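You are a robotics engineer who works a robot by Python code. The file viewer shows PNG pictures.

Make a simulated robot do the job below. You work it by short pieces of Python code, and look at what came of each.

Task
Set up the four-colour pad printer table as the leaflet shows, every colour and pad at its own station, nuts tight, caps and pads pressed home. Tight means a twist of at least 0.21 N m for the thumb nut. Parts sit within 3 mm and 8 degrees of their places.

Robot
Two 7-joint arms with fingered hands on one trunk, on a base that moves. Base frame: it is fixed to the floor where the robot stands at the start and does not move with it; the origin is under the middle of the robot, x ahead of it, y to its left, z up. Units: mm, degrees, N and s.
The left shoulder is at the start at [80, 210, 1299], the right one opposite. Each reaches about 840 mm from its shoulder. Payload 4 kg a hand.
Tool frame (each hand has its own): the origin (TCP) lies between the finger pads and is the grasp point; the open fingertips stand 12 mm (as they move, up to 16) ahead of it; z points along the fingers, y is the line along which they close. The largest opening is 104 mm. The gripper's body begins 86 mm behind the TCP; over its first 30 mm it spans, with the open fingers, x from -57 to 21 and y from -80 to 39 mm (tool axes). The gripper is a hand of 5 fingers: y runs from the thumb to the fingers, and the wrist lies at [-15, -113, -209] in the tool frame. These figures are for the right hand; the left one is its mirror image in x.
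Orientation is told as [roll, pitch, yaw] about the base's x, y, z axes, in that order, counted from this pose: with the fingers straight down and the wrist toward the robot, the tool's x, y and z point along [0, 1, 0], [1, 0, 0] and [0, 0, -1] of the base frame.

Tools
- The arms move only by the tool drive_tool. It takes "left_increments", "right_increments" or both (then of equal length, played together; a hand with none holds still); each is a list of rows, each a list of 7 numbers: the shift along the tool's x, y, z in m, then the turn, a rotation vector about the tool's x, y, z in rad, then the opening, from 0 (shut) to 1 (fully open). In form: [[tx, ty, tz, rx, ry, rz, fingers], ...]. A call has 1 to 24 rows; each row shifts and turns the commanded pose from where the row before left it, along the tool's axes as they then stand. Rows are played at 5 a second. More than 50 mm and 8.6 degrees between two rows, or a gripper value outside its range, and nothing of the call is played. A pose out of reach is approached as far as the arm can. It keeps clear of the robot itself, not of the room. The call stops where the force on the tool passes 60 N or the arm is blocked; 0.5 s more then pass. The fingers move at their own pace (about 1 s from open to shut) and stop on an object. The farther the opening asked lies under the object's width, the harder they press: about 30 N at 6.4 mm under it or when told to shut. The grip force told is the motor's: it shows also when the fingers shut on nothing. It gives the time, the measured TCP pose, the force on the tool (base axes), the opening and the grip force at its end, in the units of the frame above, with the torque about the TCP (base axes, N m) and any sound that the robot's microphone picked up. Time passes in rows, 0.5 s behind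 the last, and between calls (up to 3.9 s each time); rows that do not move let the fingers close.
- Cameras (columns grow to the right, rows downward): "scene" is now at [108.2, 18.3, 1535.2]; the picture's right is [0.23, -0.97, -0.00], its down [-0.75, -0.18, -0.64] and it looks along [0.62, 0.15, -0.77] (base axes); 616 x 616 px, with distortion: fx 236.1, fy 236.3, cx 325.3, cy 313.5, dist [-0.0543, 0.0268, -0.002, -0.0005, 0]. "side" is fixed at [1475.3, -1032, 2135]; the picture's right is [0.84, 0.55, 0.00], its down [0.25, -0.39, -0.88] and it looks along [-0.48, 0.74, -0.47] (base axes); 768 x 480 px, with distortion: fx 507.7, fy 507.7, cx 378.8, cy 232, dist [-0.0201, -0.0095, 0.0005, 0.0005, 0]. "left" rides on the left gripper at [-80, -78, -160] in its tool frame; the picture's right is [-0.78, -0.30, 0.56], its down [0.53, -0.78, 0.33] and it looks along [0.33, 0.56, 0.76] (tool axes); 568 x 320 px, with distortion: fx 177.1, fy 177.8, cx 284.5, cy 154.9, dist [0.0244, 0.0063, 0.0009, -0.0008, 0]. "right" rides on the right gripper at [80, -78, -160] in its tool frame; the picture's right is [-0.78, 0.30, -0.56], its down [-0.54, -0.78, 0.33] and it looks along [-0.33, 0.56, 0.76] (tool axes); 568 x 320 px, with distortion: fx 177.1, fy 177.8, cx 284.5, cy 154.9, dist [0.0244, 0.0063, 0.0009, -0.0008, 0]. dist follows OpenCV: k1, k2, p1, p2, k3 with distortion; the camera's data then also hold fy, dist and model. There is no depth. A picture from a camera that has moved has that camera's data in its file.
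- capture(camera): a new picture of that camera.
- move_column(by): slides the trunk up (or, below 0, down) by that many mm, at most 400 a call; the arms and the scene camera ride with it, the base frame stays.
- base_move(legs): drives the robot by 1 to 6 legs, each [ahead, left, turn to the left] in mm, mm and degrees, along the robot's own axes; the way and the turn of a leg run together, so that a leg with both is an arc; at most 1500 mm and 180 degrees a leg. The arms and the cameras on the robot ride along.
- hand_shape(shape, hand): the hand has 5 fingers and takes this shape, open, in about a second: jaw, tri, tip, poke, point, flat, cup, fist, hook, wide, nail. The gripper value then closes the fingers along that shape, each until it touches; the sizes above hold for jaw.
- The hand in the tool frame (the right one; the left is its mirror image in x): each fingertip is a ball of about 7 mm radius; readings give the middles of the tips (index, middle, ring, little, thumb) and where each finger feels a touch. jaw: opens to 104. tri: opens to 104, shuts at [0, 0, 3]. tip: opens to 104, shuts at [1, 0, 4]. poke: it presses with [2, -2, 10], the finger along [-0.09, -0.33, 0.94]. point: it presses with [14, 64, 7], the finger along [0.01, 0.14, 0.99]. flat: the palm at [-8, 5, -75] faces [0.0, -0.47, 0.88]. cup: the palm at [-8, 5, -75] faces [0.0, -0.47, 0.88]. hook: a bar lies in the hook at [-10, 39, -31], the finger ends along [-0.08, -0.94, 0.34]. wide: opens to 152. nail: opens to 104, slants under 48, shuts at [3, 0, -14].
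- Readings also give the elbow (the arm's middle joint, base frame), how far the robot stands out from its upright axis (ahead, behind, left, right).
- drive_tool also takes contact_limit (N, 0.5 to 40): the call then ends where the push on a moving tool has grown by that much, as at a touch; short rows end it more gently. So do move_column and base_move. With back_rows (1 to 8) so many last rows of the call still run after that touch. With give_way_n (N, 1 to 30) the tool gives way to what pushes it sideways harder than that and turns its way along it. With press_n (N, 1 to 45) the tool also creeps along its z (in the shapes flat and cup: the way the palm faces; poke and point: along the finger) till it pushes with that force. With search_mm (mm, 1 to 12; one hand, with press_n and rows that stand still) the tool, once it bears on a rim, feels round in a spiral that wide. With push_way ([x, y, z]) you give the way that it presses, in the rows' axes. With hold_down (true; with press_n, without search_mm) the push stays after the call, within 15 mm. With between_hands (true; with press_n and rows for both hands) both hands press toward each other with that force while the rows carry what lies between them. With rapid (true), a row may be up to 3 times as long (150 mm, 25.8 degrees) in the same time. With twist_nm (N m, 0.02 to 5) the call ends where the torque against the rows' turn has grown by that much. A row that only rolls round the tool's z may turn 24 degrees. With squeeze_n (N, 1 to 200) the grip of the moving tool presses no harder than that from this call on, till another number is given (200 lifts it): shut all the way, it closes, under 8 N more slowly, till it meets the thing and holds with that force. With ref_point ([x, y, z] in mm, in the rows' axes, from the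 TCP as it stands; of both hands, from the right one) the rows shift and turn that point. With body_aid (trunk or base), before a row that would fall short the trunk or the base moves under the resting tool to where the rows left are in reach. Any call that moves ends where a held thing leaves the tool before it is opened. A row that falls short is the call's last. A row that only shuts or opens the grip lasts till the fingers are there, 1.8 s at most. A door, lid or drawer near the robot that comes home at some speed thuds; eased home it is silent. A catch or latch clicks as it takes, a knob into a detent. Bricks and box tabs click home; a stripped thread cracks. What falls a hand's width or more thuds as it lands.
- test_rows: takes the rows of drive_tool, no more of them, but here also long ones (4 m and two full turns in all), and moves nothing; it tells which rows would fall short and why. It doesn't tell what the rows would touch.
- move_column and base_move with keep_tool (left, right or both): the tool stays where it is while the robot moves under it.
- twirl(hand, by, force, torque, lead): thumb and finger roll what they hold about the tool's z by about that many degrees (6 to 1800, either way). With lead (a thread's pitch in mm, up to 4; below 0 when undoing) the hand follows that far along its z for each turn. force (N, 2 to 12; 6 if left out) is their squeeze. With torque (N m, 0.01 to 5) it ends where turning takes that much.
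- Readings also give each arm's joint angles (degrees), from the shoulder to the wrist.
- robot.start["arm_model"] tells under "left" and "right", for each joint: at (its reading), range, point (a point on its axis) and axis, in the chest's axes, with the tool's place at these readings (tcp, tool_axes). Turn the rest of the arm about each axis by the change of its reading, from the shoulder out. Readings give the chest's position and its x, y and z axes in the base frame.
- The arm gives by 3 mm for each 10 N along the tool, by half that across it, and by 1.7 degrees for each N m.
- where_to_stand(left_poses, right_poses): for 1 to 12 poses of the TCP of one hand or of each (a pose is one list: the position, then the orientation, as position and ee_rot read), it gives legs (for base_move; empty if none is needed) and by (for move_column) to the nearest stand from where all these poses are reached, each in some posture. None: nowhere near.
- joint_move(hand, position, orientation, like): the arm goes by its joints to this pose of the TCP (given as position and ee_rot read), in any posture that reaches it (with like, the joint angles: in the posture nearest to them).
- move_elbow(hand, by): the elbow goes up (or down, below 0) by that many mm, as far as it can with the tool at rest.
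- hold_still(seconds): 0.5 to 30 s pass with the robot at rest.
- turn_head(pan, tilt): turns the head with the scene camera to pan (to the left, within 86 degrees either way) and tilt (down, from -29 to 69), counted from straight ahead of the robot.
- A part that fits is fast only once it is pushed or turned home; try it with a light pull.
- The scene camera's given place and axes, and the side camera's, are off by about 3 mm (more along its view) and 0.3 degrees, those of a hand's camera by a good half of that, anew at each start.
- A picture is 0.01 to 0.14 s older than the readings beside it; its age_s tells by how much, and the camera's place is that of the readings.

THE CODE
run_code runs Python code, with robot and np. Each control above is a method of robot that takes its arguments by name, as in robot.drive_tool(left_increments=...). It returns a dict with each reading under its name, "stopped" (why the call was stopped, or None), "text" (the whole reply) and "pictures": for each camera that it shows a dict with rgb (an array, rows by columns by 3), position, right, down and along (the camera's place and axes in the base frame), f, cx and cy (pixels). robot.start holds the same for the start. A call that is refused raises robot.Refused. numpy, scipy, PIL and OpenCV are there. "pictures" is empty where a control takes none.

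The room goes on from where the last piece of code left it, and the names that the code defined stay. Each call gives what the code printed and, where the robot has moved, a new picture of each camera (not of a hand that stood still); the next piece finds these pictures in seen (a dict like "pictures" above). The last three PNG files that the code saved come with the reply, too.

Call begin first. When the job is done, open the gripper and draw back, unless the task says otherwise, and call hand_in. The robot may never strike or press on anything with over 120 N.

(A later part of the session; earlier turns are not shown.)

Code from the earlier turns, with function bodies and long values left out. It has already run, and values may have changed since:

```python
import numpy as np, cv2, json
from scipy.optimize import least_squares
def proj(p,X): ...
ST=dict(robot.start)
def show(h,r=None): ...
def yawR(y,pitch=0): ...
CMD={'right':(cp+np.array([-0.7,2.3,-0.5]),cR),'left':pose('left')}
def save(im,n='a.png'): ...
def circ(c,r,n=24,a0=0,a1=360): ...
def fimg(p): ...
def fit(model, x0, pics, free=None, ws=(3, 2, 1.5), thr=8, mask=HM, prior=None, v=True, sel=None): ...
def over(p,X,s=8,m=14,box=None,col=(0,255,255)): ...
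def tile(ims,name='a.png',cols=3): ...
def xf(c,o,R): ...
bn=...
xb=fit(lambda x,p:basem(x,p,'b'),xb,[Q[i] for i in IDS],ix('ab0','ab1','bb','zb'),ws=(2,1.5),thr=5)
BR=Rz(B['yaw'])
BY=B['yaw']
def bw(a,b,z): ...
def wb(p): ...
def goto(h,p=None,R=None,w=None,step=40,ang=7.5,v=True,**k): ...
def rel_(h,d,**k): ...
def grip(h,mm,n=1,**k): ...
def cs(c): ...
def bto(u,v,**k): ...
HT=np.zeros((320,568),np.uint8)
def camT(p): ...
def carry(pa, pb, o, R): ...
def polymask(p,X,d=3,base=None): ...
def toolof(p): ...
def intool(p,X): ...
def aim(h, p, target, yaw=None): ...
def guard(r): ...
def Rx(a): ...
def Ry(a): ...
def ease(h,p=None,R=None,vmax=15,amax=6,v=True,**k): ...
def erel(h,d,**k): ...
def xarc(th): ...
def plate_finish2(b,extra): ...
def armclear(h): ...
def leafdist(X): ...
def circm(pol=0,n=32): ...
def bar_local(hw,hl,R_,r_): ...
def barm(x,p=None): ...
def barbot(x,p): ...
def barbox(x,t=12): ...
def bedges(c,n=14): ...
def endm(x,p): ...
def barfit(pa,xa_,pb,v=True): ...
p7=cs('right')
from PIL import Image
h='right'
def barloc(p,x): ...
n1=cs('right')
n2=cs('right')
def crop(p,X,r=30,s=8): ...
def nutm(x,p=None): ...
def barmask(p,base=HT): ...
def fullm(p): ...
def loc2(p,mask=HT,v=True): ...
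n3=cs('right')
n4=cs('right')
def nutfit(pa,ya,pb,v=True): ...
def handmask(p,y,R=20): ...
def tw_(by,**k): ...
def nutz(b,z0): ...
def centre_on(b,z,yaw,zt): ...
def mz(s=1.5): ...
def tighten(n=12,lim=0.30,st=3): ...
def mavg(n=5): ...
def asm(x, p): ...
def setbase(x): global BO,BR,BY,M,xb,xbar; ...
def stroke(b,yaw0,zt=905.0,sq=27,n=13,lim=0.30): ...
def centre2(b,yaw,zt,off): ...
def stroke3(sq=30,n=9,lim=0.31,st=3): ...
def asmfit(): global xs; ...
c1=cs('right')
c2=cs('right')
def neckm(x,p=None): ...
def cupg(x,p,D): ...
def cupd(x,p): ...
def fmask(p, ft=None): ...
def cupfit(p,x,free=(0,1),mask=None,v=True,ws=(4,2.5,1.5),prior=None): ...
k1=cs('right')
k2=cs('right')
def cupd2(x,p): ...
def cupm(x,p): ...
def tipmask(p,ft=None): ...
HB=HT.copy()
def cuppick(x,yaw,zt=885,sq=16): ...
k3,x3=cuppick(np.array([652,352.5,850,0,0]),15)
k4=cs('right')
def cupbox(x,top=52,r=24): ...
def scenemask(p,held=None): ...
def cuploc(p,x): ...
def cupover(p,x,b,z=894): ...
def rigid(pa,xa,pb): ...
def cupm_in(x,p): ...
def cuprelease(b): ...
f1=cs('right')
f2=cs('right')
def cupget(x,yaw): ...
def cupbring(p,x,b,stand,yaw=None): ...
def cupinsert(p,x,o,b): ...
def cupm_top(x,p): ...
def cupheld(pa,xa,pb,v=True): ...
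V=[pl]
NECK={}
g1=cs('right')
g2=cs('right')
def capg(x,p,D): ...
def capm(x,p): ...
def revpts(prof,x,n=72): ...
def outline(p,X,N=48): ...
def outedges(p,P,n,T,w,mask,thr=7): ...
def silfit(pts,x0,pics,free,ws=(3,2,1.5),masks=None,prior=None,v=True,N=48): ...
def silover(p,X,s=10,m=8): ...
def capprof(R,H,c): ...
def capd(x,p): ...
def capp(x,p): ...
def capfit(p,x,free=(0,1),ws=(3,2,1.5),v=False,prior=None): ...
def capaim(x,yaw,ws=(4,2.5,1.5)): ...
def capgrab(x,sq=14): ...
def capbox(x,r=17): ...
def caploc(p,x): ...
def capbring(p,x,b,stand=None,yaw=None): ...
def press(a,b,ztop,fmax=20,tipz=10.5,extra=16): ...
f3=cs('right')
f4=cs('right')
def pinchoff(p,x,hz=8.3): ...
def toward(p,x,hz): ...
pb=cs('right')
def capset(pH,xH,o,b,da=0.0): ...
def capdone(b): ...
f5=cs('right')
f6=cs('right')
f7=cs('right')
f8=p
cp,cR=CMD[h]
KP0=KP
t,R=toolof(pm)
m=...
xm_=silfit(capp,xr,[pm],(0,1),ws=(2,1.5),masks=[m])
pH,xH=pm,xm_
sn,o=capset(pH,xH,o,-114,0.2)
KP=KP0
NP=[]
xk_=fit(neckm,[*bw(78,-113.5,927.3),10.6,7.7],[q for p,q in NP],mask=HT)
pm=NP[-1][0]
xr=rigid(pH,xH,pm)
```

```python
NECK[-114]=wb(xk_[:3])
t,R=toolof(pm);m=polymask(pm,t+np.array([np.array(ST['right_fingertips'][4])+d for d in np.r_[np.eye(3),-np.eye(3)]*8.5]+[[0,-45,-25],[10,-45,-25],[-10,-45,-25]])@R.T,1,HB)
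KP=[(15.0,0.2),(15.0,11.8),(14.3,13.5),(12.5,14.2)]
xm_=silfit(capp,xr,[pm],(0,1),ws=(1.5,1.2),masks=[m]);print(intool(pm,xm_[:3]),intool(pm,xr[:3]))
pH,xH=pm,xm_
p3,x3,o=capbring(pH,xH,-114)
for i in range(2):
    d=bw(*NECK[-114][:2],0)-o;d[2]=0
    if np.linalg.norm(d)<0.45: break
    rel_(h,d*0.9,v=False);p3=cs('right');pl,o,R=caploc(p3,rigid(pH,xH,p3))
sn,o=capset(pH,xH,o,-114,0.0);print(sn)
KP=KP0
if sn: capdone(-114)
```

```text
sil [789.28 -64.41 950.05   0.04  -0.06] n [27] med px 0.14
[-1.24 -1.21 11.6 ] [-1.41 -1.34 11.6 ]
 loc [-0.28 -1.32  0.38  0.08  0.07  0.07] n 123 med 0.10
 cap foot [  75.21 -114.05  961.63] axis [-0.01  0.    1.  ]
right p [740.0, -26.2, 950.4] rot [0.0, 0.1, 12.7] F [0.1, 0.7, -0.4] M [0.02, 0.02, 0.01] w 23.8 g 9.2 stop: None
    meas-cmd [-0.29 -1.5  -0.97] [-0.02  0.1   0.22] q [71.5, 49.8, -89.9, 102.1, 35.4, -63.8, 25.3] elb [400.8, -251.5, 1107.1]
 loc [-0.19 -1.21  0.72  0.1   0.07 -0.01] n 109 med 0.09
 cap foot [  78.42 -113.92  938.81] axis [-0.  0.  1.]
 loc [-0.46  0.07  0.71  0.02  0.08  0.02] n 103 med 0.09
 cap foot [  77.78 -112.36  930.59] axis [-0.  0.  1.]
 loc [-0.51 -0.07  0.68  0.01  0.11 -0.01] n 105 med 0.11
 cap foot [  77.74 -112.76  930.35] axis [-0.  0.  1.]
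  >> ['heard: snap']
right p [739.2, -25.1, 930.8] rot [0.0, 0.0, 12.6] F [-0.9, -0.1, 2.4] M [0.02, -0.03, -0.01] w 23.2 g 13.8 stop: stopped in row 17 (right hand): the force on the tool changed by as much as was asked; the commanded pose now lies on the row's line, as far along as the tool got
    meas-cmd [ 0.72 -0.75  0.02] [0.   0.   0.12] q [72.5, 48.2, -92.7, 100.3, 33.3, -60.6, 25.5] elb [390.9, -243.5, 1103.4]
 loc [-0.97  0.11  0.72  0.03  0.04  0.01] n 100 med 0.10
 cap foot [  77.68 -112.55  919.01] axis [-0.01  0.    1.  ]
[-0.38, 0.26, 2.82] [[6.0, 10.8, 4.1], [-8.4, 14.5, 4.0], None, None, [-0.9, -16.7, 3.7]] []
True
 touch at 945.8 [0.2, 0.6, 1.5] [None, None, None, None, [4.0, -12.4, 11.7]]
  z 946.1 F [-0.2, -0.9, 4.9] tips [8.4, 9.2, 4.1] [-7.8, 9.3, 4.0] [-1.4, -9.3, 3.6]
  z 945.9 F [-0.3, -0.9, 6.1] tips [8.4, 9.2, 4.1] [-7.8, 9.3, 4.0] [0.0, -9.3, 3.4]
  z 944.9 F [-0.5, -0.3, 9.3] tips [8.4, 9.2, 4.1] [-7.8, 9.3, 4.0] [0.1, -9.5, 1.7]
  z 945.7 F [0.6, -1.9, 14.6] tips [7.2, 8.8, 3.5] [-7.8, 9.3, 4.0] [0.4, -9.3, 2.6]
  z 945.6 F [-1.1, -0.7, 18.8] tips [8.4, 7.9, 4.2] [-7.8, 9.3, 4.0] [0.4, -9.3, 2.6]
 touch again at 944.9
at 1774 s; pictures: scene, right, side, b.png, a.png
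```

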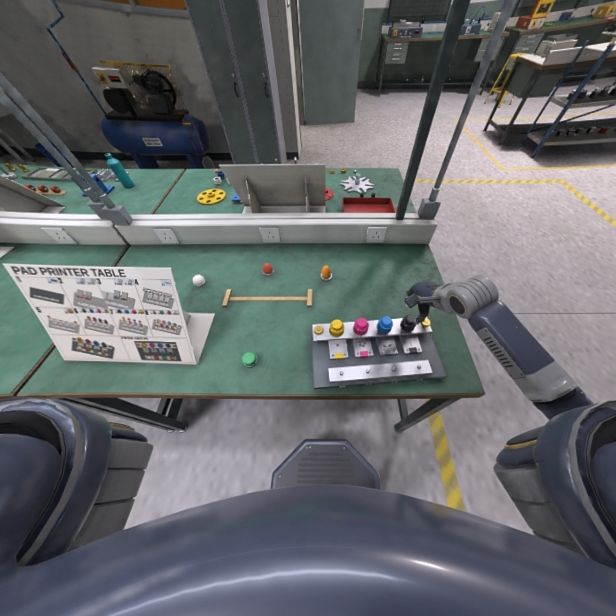

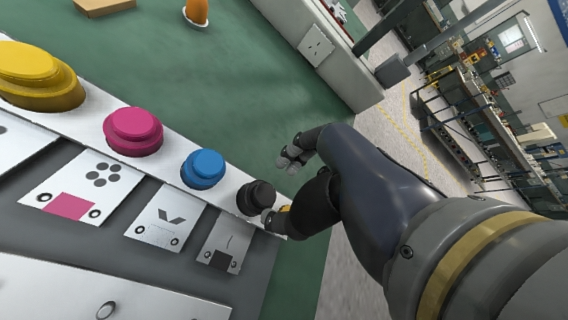

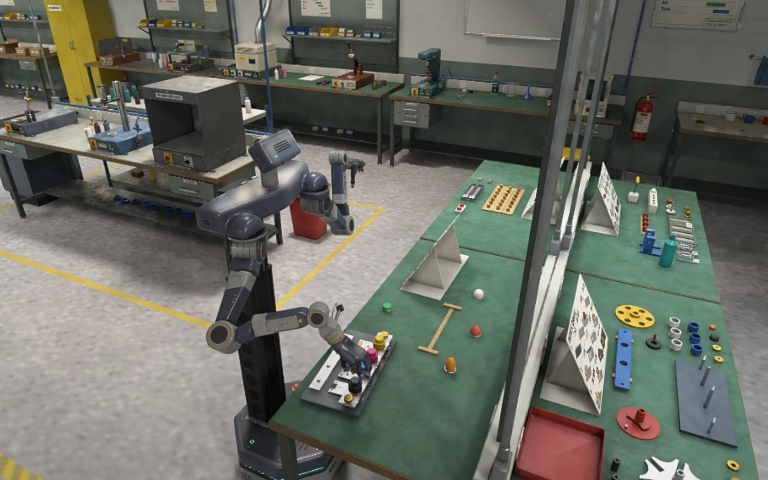

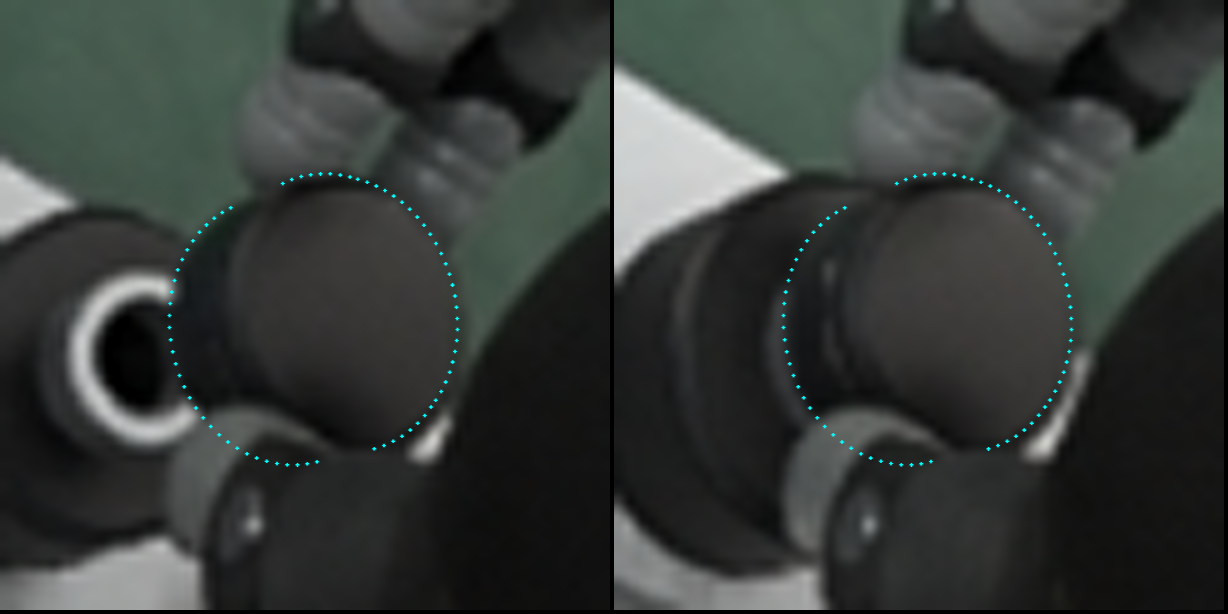

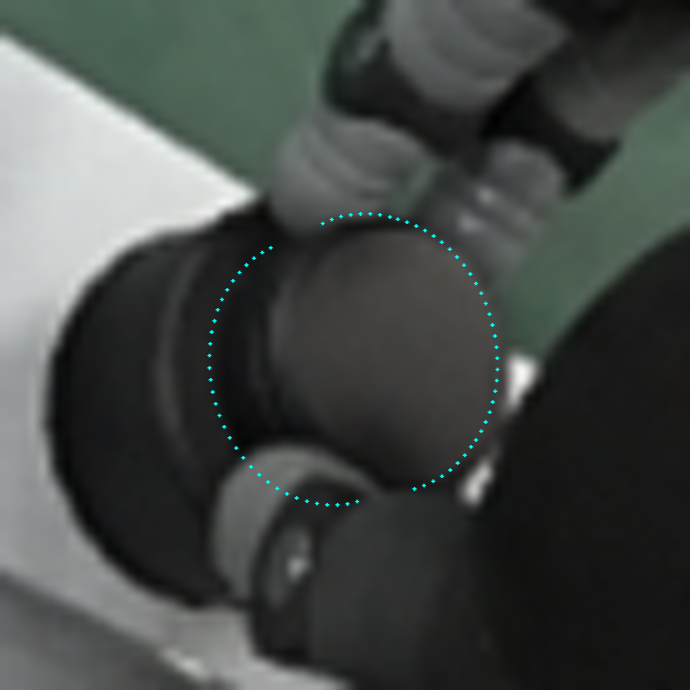

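```python
PAD={'o':[947,263],'r':[940,493],'w':[850,748],'g':[566,443]}
allp=[f1,f2,f3,f4,f5,f6,f7,f8,k1,k2,k3,k4,c1,c2,n1,n2,n3,n4,g1,g2,p7,pm,pb]+V
def views(c,n=3):
    out=[]
    for p in allp:
        X=np.array([[c[0],c[1],870.]]);cc,Rc=camT(p)
        d=X[0]-cc
        if d@np.array(p['along'])<0.45*np.linalg.norm(d): continue
        u=proj(p,X)[0]
        if not(35<u[0]<530 and 35<u[1]<290) or cv2.dilate(HT,np.ones((31,31),np.uint8))[int(u[1]),int(u[0])]: continue
        out.append((np.degrees(np.arctan2(-d[2],np.hypot(d[0],d[1]))),np.linalg.norm(d),p))
    return sorted(out,key=lambda t:t[0])
ims=[]
for k,c in PAD.items():
    vs=views(c);print(k,[(round(a),round(d)) for a,d,p in vs])
    for a,d,p in [vs[0],vs[len(vs)//2],vs[-1]]:
        im=crop(p,[*c,875],38,5);im=cv2.resize(im,(380,380));ims.append(im)
tile(ims,'a.png',3)
```

```text
o [(35, 275), (35, 430), (36, 431), (38, 451), (38, 284), (40, 334), (42, 344), (42, 412), (42, 338), (45, 384), (75, 277)]
r [(24, 430), (26, 438), (27, 442), (29, 501), (30, 451), (38, 276), (41, 193), (56, 323), (62, 303), (71, 283), (87, 270)]
w [(61, 299), (70, 285), (87, 154), (89, 242)]
g [(64, 270), (79, 180), (79, 194), (80, 205), (82, 231)]
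at 1774 s; pictures: a.png
```

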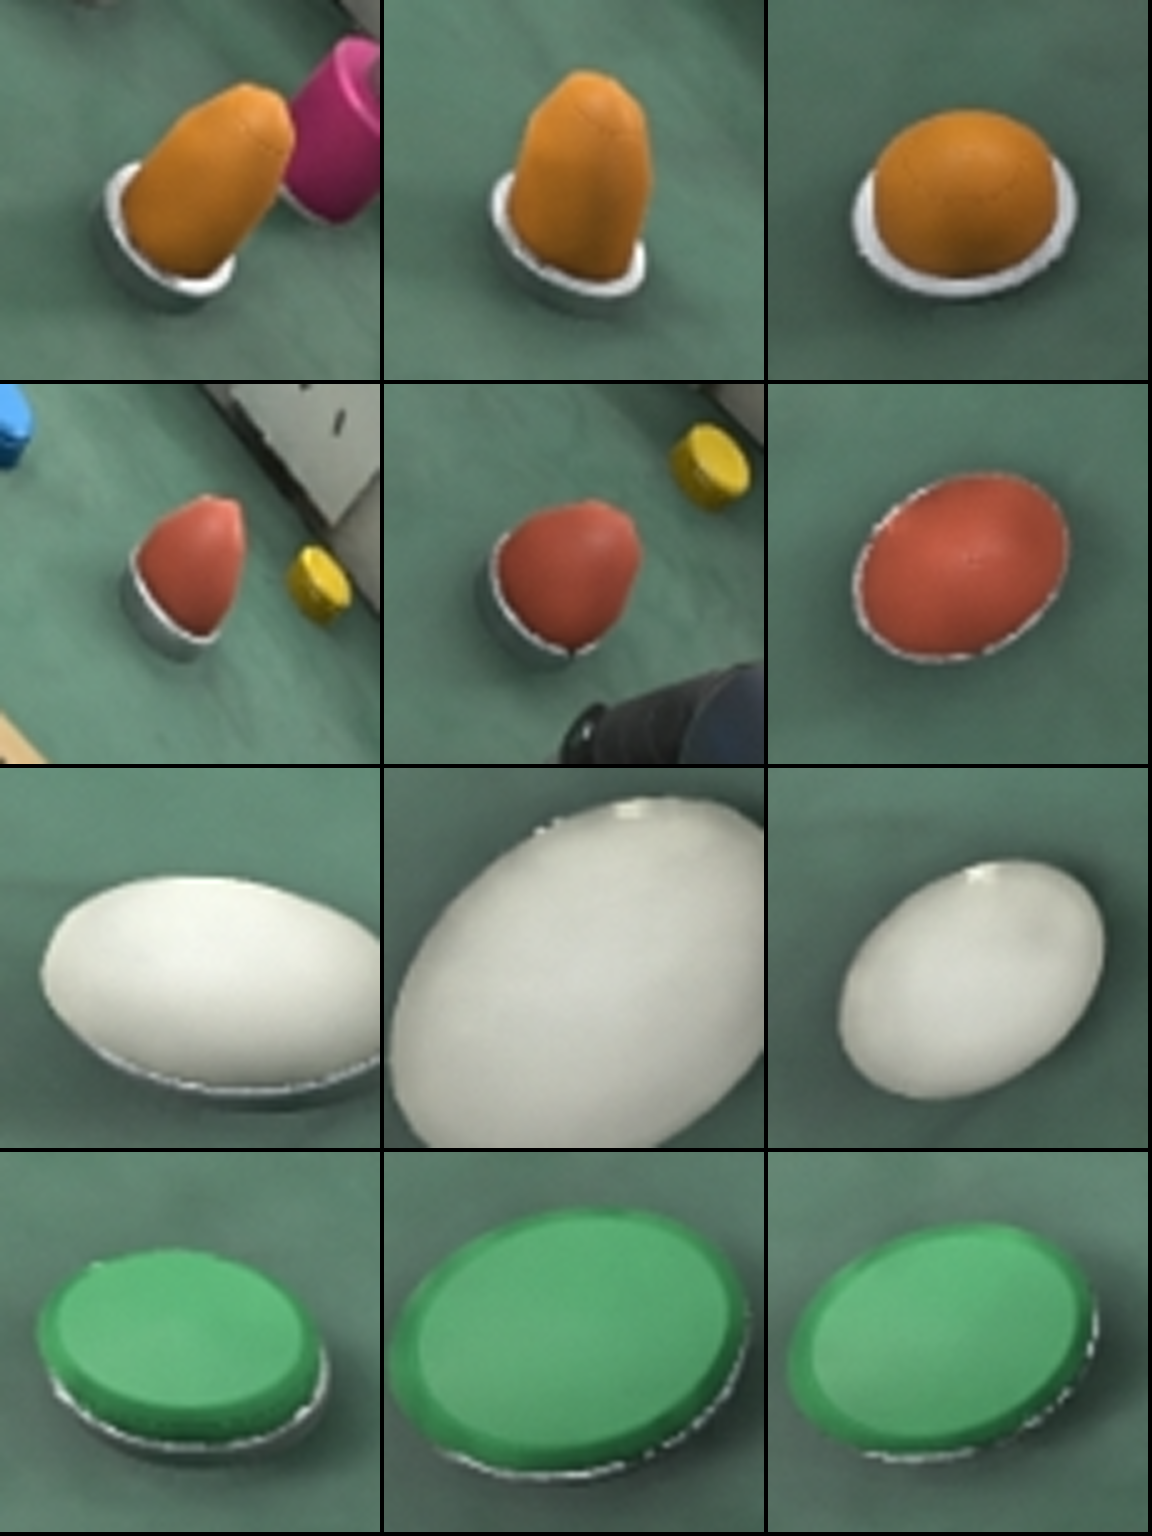

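```python
goto(h,[740,60,1000],yawR(20),w=66/104,v=False)
r=bto(-380,460)
print(ST['right_position'],ST['right_joint angles'],ST['right_elbow'])
GV=[]
for P_,yaw in(([600,370,960],20),([540,380,930],30),([500,420,925],30),([566,443,925],25)):
    r=goto(h,P_,yawR(yaw),v=False);GV.append(cs('right'));print(armclear(h))
tile([crop(p,[566,443,865],38,8) for p in GV],'a.png',2)
```

```text
base [97.1, 225.0, 7.3] [-379.33  467.23] None
[628.3, 116.5, 999.7] [54.3, 54.6, -82.2, 104.3, 37.6, -72.8, 31.4] [355.3, -168.2, 1123.4]
239.89353115143663
226.1382625540186
192.803137697795
162.49723354680432
at 1785 s; pictures: scene, right, left, side, a.png
```

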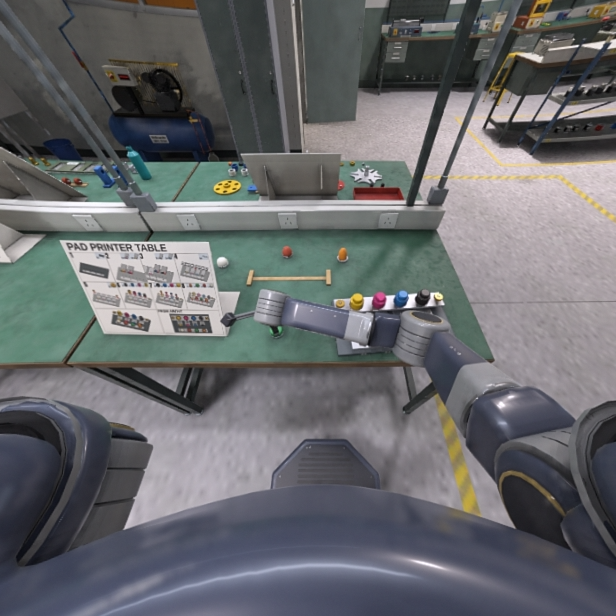

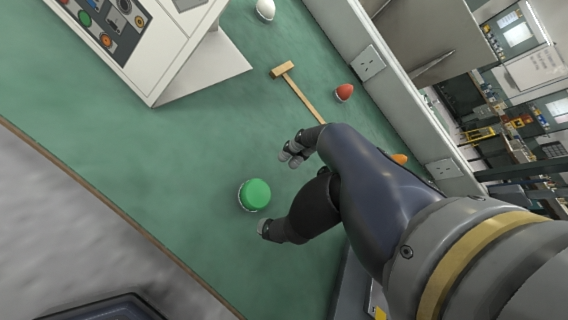

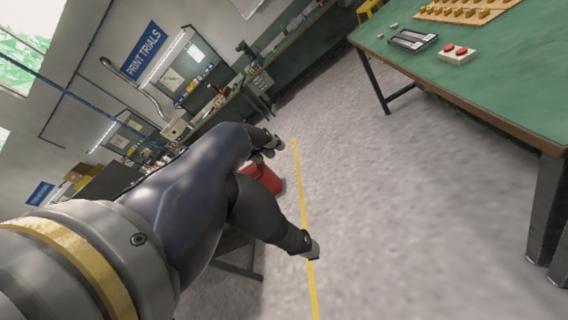

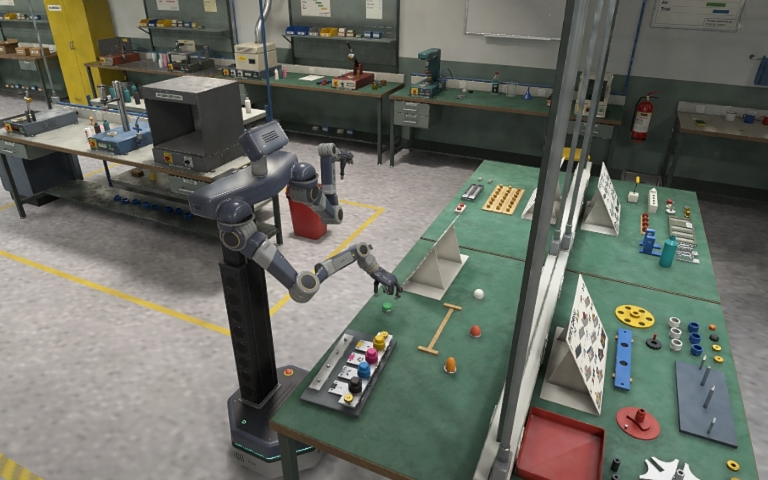

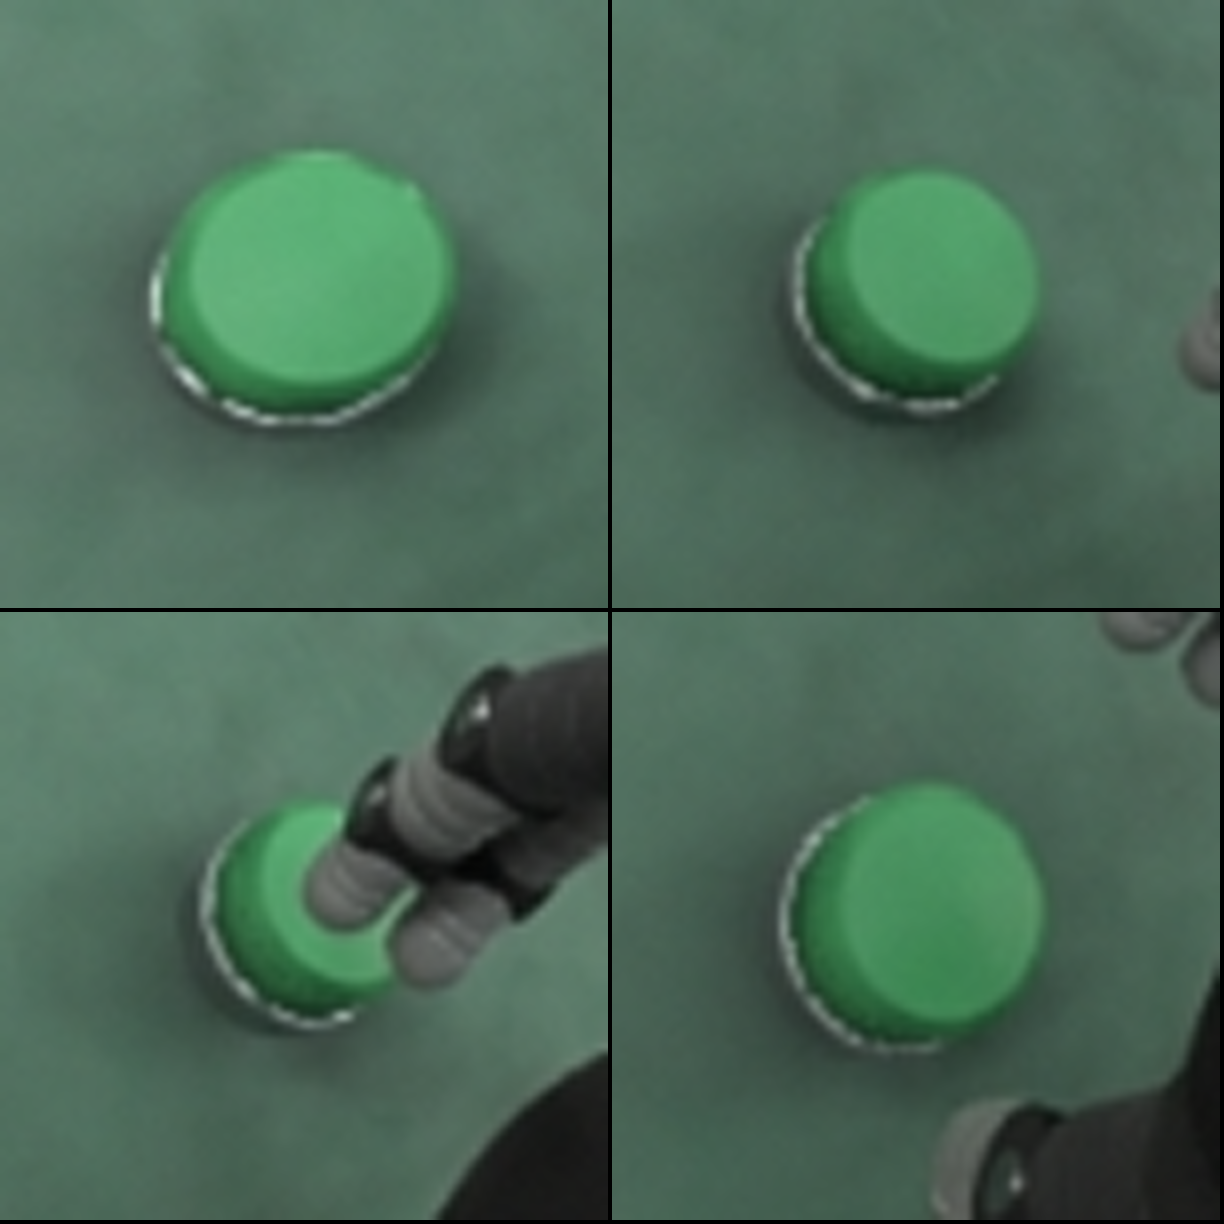

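```python
def headprof(D):
    Rr,Hb,R0,Hp,n,m=D;th=np.linspace(0,np.pi/2*0.995,14)
    return list(zip(R0*np.cos(th)**(2/m),Hb+Hp*np.sin(th)**(2/n)))
def ridge(p,X,T,w,mask):
    uv=proj(p,X);t=proj(p,X+0.2*T)-uv;t/=np.linalg.norm(t,axis=1)[:,None];n=np.c_[t[:,1],-t[:,0]]
    s=np.arange(-w-1.5,w+1.51,.25);pts=uv[:,None]+s[None,:,None]*n[:,None];im=fimg(p).min(2);pr=0
    for o in(-.8,0,.8):
        q=(pts+o*t[:,None]).astype(np.float32);pr=pr+cv2.remap(im,q[...,0],q[...,1],cv2.INTER_CUBIC)/3
    g=pr[:,6:-6]-np.maximum(pr[:,:-12],pr[:,12:]);sg=s[6:-6];k=np.clip(g.argmax(1),1,len(sg)-2);I=np.arange(len(X))
    ok=g[I,k]>14;c=pr[:,6:-6];a,b,d=c[I,k-1],c[I,k],c[I,k+1];off=sg[k]+np.clip(.125*(a-d)/(a-2*b+d-1e-9),-.4,.4)
    u=np.round(uv).astype(int);ok&=(u[:,0]>4)&(u[:,0]<563)&(u[:,1]>4)&(u[:,1]<315)&(mask[np.clip(u[:,1],0,319),np.clip(u[:,0],0,567)]==0)
    return ok,uv+off[:,None]*n,n
def ringpts(x,D,n=60):
    X,T=circ([0,0,D[1]],D[0],n);return xf((X,T),np.array(x[:3]),Rx(x[3])@Ry(x[4]))
def padfit(get,z0,pics,free,ws=(3,2,1.5),masks=None,prior=None,v=True,ring=True):
    # get(z,j)->(pose x, dims D)
    z=np.array(z0,float);zi=z.copy();free=list(free)
    for w in ws:
        E=[]
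        for j,p in enumerate(pics):
            x,D=get(z,j);mk=HT if masks is None else masks[j];Xh=revpts(headprof(D),x,48)
            P,n,T=outline(p,Xh,56);ok,e=outedges(p,P,n,T,w,mk)
            rb=proj(p,revpts([(D[0]+1.2,D[1]),(D[0]+1.2,0)],x,48));hb=cv2.convexHull(rb.astype(np.float32))
            ok&=np.array([cv2.pointPolygonTest(hb,(float(a),float(b)),True)<-0.8 for a,b in P+n])
            Xr,Tr=ringpts(x,D);ok2,e2,n2=ridge(p,Xr,Tr,w,mk)
            hh=cv2.convexHull(proj(p,Xh).astype(np.float32));ok2&=np.array([cv2.pointPolygonTest(hh,(float(a),float(b)),True)<0.1 for a,b in proj(p,Xr)])&ring
            E.append((n[ok],(e*n).sum(1)[ok],ok2,e2,n2))
        def res(q):
            y=z.copy();y[free]=q;r=[]
            for j,(p,(n,d,ok2,e2,n2)) in enumerate(zip(pics,E)):
                x,D=get(y,j);r.append(((proj(p,revpts(headprof(D),x,48))@n.T).max(0)-d)/.3);r.append(((proj(p,ringpts(x,D)[0])-e2)*n2).sum(1)[ok2]/.3)
            if prior is not None: r.append(((y-zi)/np.array(prior))[free])
            return np.concatenate(r)
        s=least_squares(res,z[free],loss='cauchy',max_nfev=25);z[free]=s.x
    if v: print(' pad',z,'n',[(len(e[1]),int(e[2].sum())) for e in E],'med px %.2f'%(.3*np.median(np.abs(s.fun))))
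    return z
def padover(p,x,D,s=8,m=10):
    X=revpts(headprof(D),x,72);uv=proj(p,X);i=cv2.convexHull(uv.astype(np.float32),returnPoints=False)[:,0]
    return over(p,np.r_[X[i],ringpts(x,D,40)[0],circ([x[0],x[1],x[2]],D[0]+.7,16)[0]],s=s,m=m)
def dimsfit(c,D0,pics,ws=(6,4,3,2,1.5),ring=True,masks=None):
    z=padfit(lambda z,j:([z[6],z[7],850,0,0],z[:6]),np.r_[D0,c],pics,[6,7],ws=ws[:3],ring=ring,v=False,masks=masks)
    z=padfit(lambda z,j:([z[6],z[7],850,0,0],z[:6]),z,pics,range(8),ws=ws[1:],prior=[1,2,1.5,6,.7,.7,5,5],ring=ring,masks=masks)
    return z[:6],np.r_[z[6:8],850,0,0]
GP=GV+[k1,k2,k3,k4,c1]
Dg,xg=dimsfit([566,443],[22.3,12,21,17,8,8],GP)
tile([padover(p,xg,Dg) for p in GP[:2]+GP[3:7]],'a.png',3)
```

```text
pad [ 21.16  11.91  21.17  13.98   7.87   8.08 567.13 446.12] n [(19, 18), (24, 30), (2, 27), (22, 23), (11, 17), (14, 15), (20, 21), (17, 19), (24, 31)] med px 0.34
at 1785 s; pictures: none, as the robot has not moved
```

```python
ims=[padover(p,xg,Dg) for p in GP[:2]+GP[3:7]]
tile(ims,'b.png',3)
import os;print([ (f,os.path.getmtime(f)) for f in os.listdir('.') if f.endswith('.png')])
```

```text
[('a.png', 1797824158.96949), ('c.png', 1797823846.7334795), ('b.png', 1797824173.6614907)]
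at 1785 s; pictures: none, as the robot has not moved
```

```python
print(Image.open('b.png').size,os.getcwd(),[np.array(i).shape for i in ims])
ims=[cv2.resize(np.array(i),(420,380)) for i in ims]
tile(ims,'a.png',3)
```

```text
(2460, 1304) /workdir/runs/start0 [(440, 464, 3), (424, 432, 3), (440, 448, 3), (544, 656, 3), (608, 752, 3), (648, 816, 3)]
at 1785 s; pictures: a.png
```

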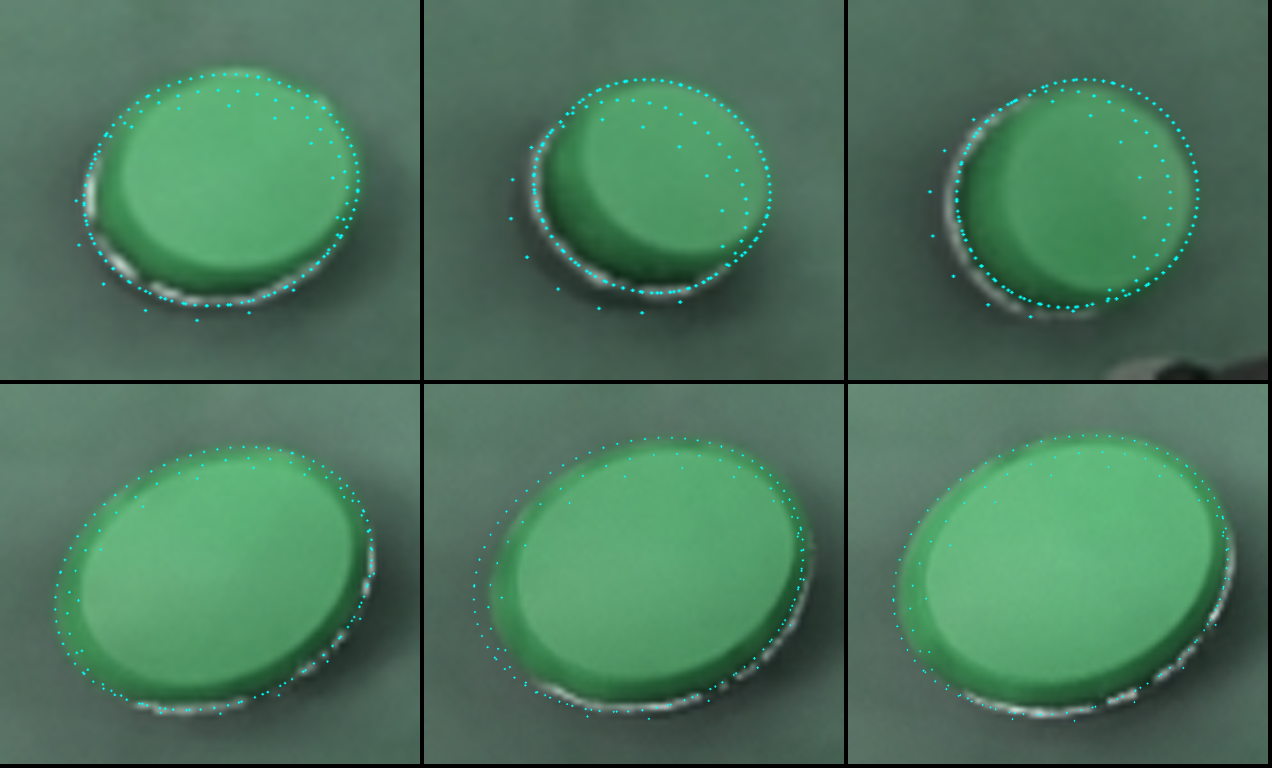

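```python
def dimsfit2(x,D,pics,ring=True,masks=None):
    n=len(pics);z=np.r_[D,np.tile(x[:3],n)]
    z=padfit(lambda z,j:([*z[6+3*j:9+3*j],0,0],z[:6]),z,pics,range(len(z)),ws=(3,2,1.5),prior=np.r_[[.7,.7,1,3,.7,.7],np.tile([1,1,.7],n)],ring=ring,masks=masks,v=False)
    print(' dims',z[:6],'mean',z[6:].reshape(-1,3).mean(0),'sd',z[6:].reshape(-1,3).std(0));return z[:6]
Dg=dimsfit2(xg,Dg,GP[:2]+GP[3:])
def pfit(p,x,D,free=(0,1),ws=(3,2,1.5),v=False,prior=None,ring=True):
    return padfit(lambda z,j:(z,D),x,[p],free,ws=ws,masks=[tipmask(p)],v=v,prior=prior,ring=ring)
def padaim(x,D,yaw,zhi=925,ring=True):
    goto(h,[x[0],x[1],zhi],yawR(yaw),w=64/104,step=15,v=False)
    p=cs('right');x=pfit(p,x,D,ws=(4,2.5,1.5),v=True,ring=ring)
    pt,Rt=aim(h,p,[x[0],x[1],885],yaw);guard(goto(h,pt+Rt@[0,.8,0],Rt,step=8,contact_limit=4,v=False))
    p=cs('right');x=pfit(p,x,D,ring=ring);print(' pad',x[:2],intool(p,x[:3]))
    pt,Rt=aim(h,p,[x[0],x[1],867],yaw);guard(goto(h,pt+Rt@[0,.8,0],Rt,step=5,contact_limit=4,v=False))
    p=cs('right');x=pfit(p,x,D,ring=ring);print(' pad',x[:2],intool(p,x[:3]))
    pt,Rt=aim(h,p,[x[0],x[1],866],yaw);goto(h,pt+Rt@[0,.8,0],Rt,v=False)
    r=rel_(h,[0,0,-7],step=0.7,contact_limit=3)
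    rel_(h,[0,0,0.8],v=False)
    p=cs('right');x=pfit(p,x,D,ring=ring);print(' pad',x[:2],intool(p,x[:3]))
    return p,x
def padgrab(x,D,sq=18,ring=True):
    r=grip(h,0,n=3,squeeze_n=sq);show(h,r);print(r['right_fingertips'],r.get('right_touch'))
    assert 32<r['right_width']<46
    pa=cs('right');xa=pfit(pa,x,D,v=True,ring=ring);print(' in tool',intool(pa,xa[:3]))
    r=erel(h,[0,0,28],vmax=9,v=False)
    pb=cs('right');xr=rigid(pa,xa,pb);xb_=pfit(pb,xr,D,ws=(2,1.5),v=True,ring=ring);print(' in tool',intool(pb,xb_[:3]),ST['right_width'],ST['right_grip_force'],r['right_fingertips'],r['right_force'])
    tile([padover(pa,xa,D,9,12),padover(pb,xb_,D,9,12)],'a.png',2)
    return pb,xb_
p,x=padaim(xg,Dg,25)
pH,xH=padgrab(x,Dg)
```

```text
dims [21.11 11.98 21.13 14.24  7.94  8.01] mean [567.29 445.93 849.71] sd [0.67 0.42 0.88]
 pad [566.62 445.68 850.     0.     0.  ] n [(26, 21)] med px 0.19
 pad [566.29 445.9 ] [ 0.54 -0.84 34.19]
 pad [567.59 445.48] [-1.35 -1.56 16.8 ]
right p [567.4, 445.6, 862.0] rot [-0.1, 0.1, 24.7] F [0.0, 0.1, 0.9] M [0.01, -0.04, -0.01] w 64.3 g 0.2 stop: stopped in row 9 (right hand): the force on the tool changed by as much as was asked; the commanded pose now lies on the row's line, as far along as the tool got
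    meas-cmd [0.26 0.21 0.01] [-0.13  0.05  0.01] q [-13.7, 51.3, -76.6, 59.3, 16.4, -61.5, 65.8] elb [428.2, 86.8, 1110.3]
 pad [566.71 445.34] [ 2.31 -0.51 11.19]
right p [566.1, 443.6, 862.5] rot [-0.1, 0.2, 24.7] F [0.3, -0.5, 0.6] M [-0.02, -0.02, -0.01] w 37.1 g 14.2 stop: None
[[7.7, 24.1, 3.9], [-9.1, 23.0, 3.6], [-24.6, -7.4, -59.7], [-34.6, -8.4, -66.1], [-0.1, -28.1, 2.6]] [[6.6, 18.9, 4.1], [-7.5, 18.6, 4.0], None, None, [-0.1, -22.8, 3.3]]
 pad [564.88 444.75 850.     0.     0.  ] n [(1, 19)] med px 0.11
 in tool [ 2.2  -2.21 11.11]
 pad [564.86 445.21 879.65   0.07   0.05] n [(2, 19)] med px 0.08
 in tool [ 2.1  -2.17 11.11] 35.1 17.3 [[7.7, 24.1, 3.9], [-7.9, 23.0, 4.3], [-25.1, -3.8, -66.5], [-36.5, -4.9, -70.1], [-0.1, -28.1, 2.6]] [0.5, 0.3, -1.2]
at 1801 s; pictures: scene, right, side, a.png
```

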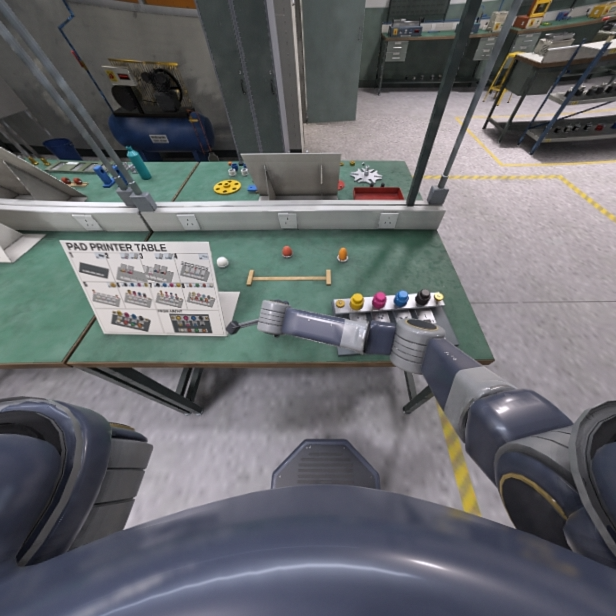

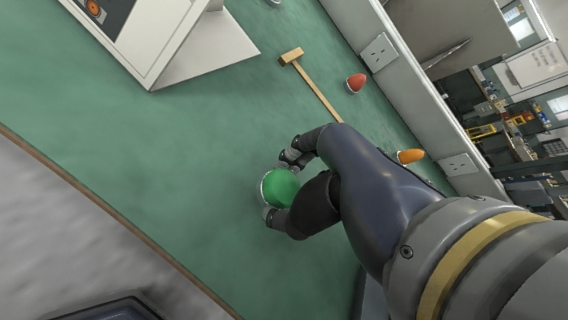

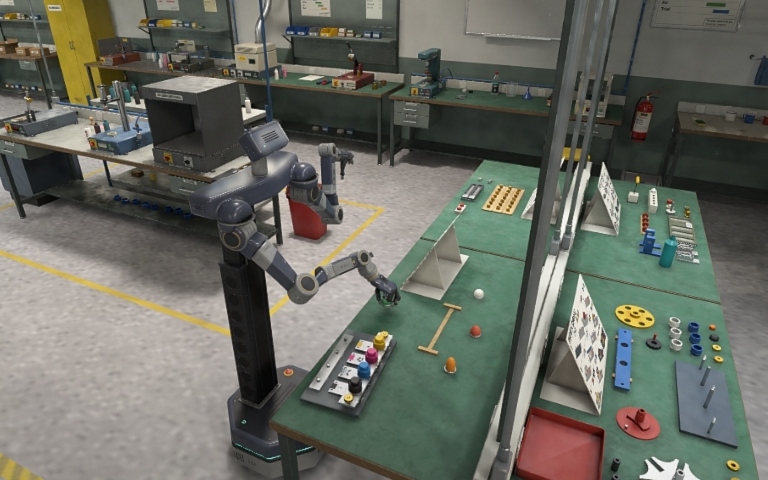

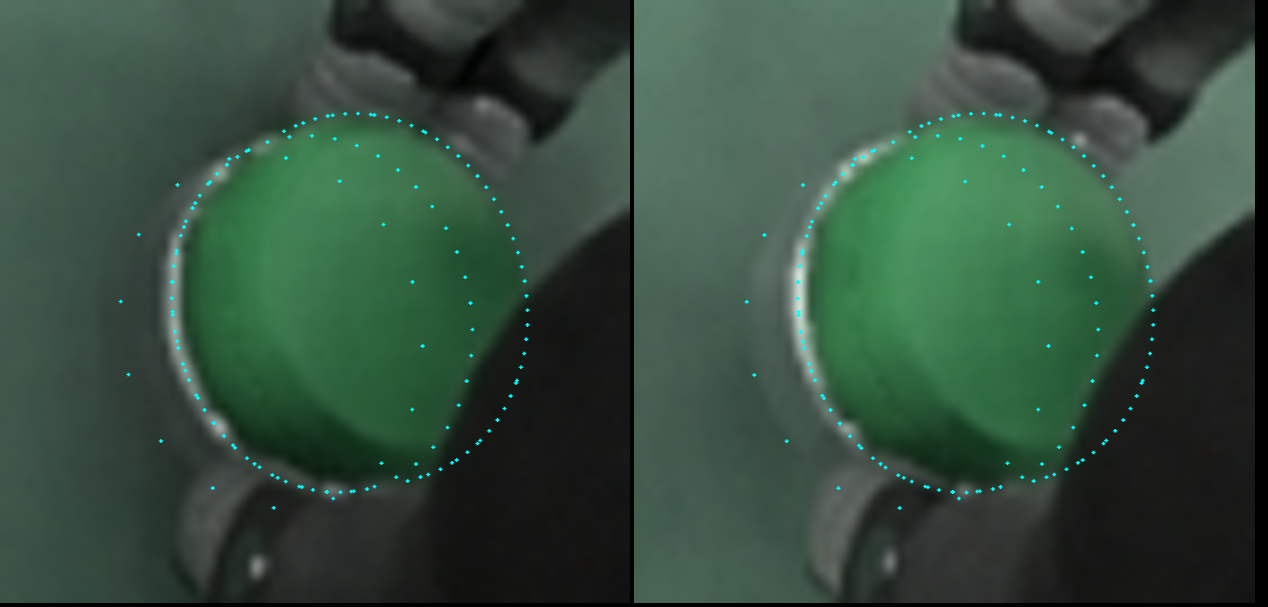

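```python
def padinhand(p,x,D,zt=12.2,ring=True):
    t,R=toolof(p);c=camT(p)[0];xt=intool(p,x[:3]);ct=intool(p,c);xt=ct+(xt-ct)*(zt-ct[2])/(xt[2]-ct[2])
    y=pfit(p,np.r_[t+R@xt,x[3:]],D,ws=(2,1.5),v=True,ring=ring)
    ft=np.array(ST['right_fingertips'])[[0,1,4],:2];A=2*(ft[1:]-ft[0]);cc=np.linalg.solve(A,(ft[1:]**2).sum(1)-(ft[0]**2).sum())
    print(' in tool',intool(p,y[:3]),'tips centre',cc);return y
def padbox(x,D): return revpts([(24,0),(24,D[1]+3)]+[(r+1.5,z+1) for r,z in headprof(D)[::3]]+[(3,D[1]+D[3]+1)],x,16)
def padloc(p,x,D):
    pl=loc2(p,scenemask(p,padbox(x,D)));o,R=carry(p,pl,x[:3],Rx(x[3])@Ry(x[4]))
    print(' pad foot',wb(o),'axis',BR.T@R[:,2]);return pl,o,R
AG=xb[bn.index('ag')]
def padbring(p,x,D,b,stand=None,yaw=None,zc=975,via=None):
    yaw=BY if yaw is None else yaw
    cp,cR=CMD[h];ease(h,[cp[0],cp[1],zc],vmax=16,v=False)
    if via is not None: ease(h,via,vmax=20,v=False)
    if stand is not None: guard(bto(*stand))
    ease(h,bw(AG,b,zc),yawR(yaw),vmax=22,v=False)
    ease(h,bw(AG,b,925),vmax=12,v=False)
    p1=cs('right');x1=rigid(p,x,p1);pl,o,R=padloc(p1,x1,D)
    ease(h,CMD[h][0]+bw(AG,b,897)-o,vmax=6)
    p2=cs('right');x2=rigid(p,x,p2);pl,o,R=padloc(p2,x2,D)
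    ease(h,CMD[h][0]+bw(AG,b,890)-o,vmax=3,v=False)
    for i in range(3):
        p3=cs('right');x3=rigid(p,x,p3);pl,o,R=padloc(p3,x3,D)
        d=bw(AG,b,0)-o;d[2]=0
        if np.linalg.norm(d)<0.45 or i==2: break
        rel_(h,d*0.9,v=False)
    tile([padover(p1,x1,D,9,12),padover(p3,x3,D,9,12)],'a.png',2)
    save(over(pl,fullm(pl)[0],s=3,box=(50,40,400,320)),'b.png')
    return p3,x3,o
xH=padinhand(pH,xH,Dg)
p3,x3,o=padbring(pH,xH,Dg,-38,zc=945,stand=(-390,390),via=[570,380,945])
```

```text
pad [565.45 445.06 878.57   0.07   0.05] n [(2, 19)] med px 0.08
 in tool [ 1.73 -1.7  12.2 ] tips centre [ 1.68 -1.68]
base [102.0, 149.0, 7.2] [-384.    391.21] None
 loc [-0.11 -1.58  0.44 -0.11 -0.05 -0.02] n 131 med 0.15
 pad foot [-59.76 -35.18 912.52] axis [0.01 0.   1.  ]
right p [592.5, 16.7, 907.9] rot [-0.2, 0.2, 12.5] F [-0.6, 1.2, 0.1] M [-0.03, -0.01, -0.02] w 34.7 g 17.6 stop: None
    meas-cmd [ 0.35  1.77 -1.58] [-0.24  0.15  0.02] q [68.4, 42.8, -99.7, 104.2, 20.8, -63.5, 37.1] elb [282.9, -246.0, 1084.4]
 loc [ 0.37 -1.53 -0.19 -0.14 -0.13 -0.02] n 129 med 0.16
 pad foot [-56.97 -38.03 895.94] axis [ 0.01 -0.    1.  ]
 loc [-0.13 -1.33  0.1  -0.16 -0.18 -0.04] n 129 med 0.16
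 pad foot [-58.03 -38.11 890.77] axis [ 0.01 -0.    1.  ]
at 1816 s; pictures: scene, right, left, side, a.png, b.png
```

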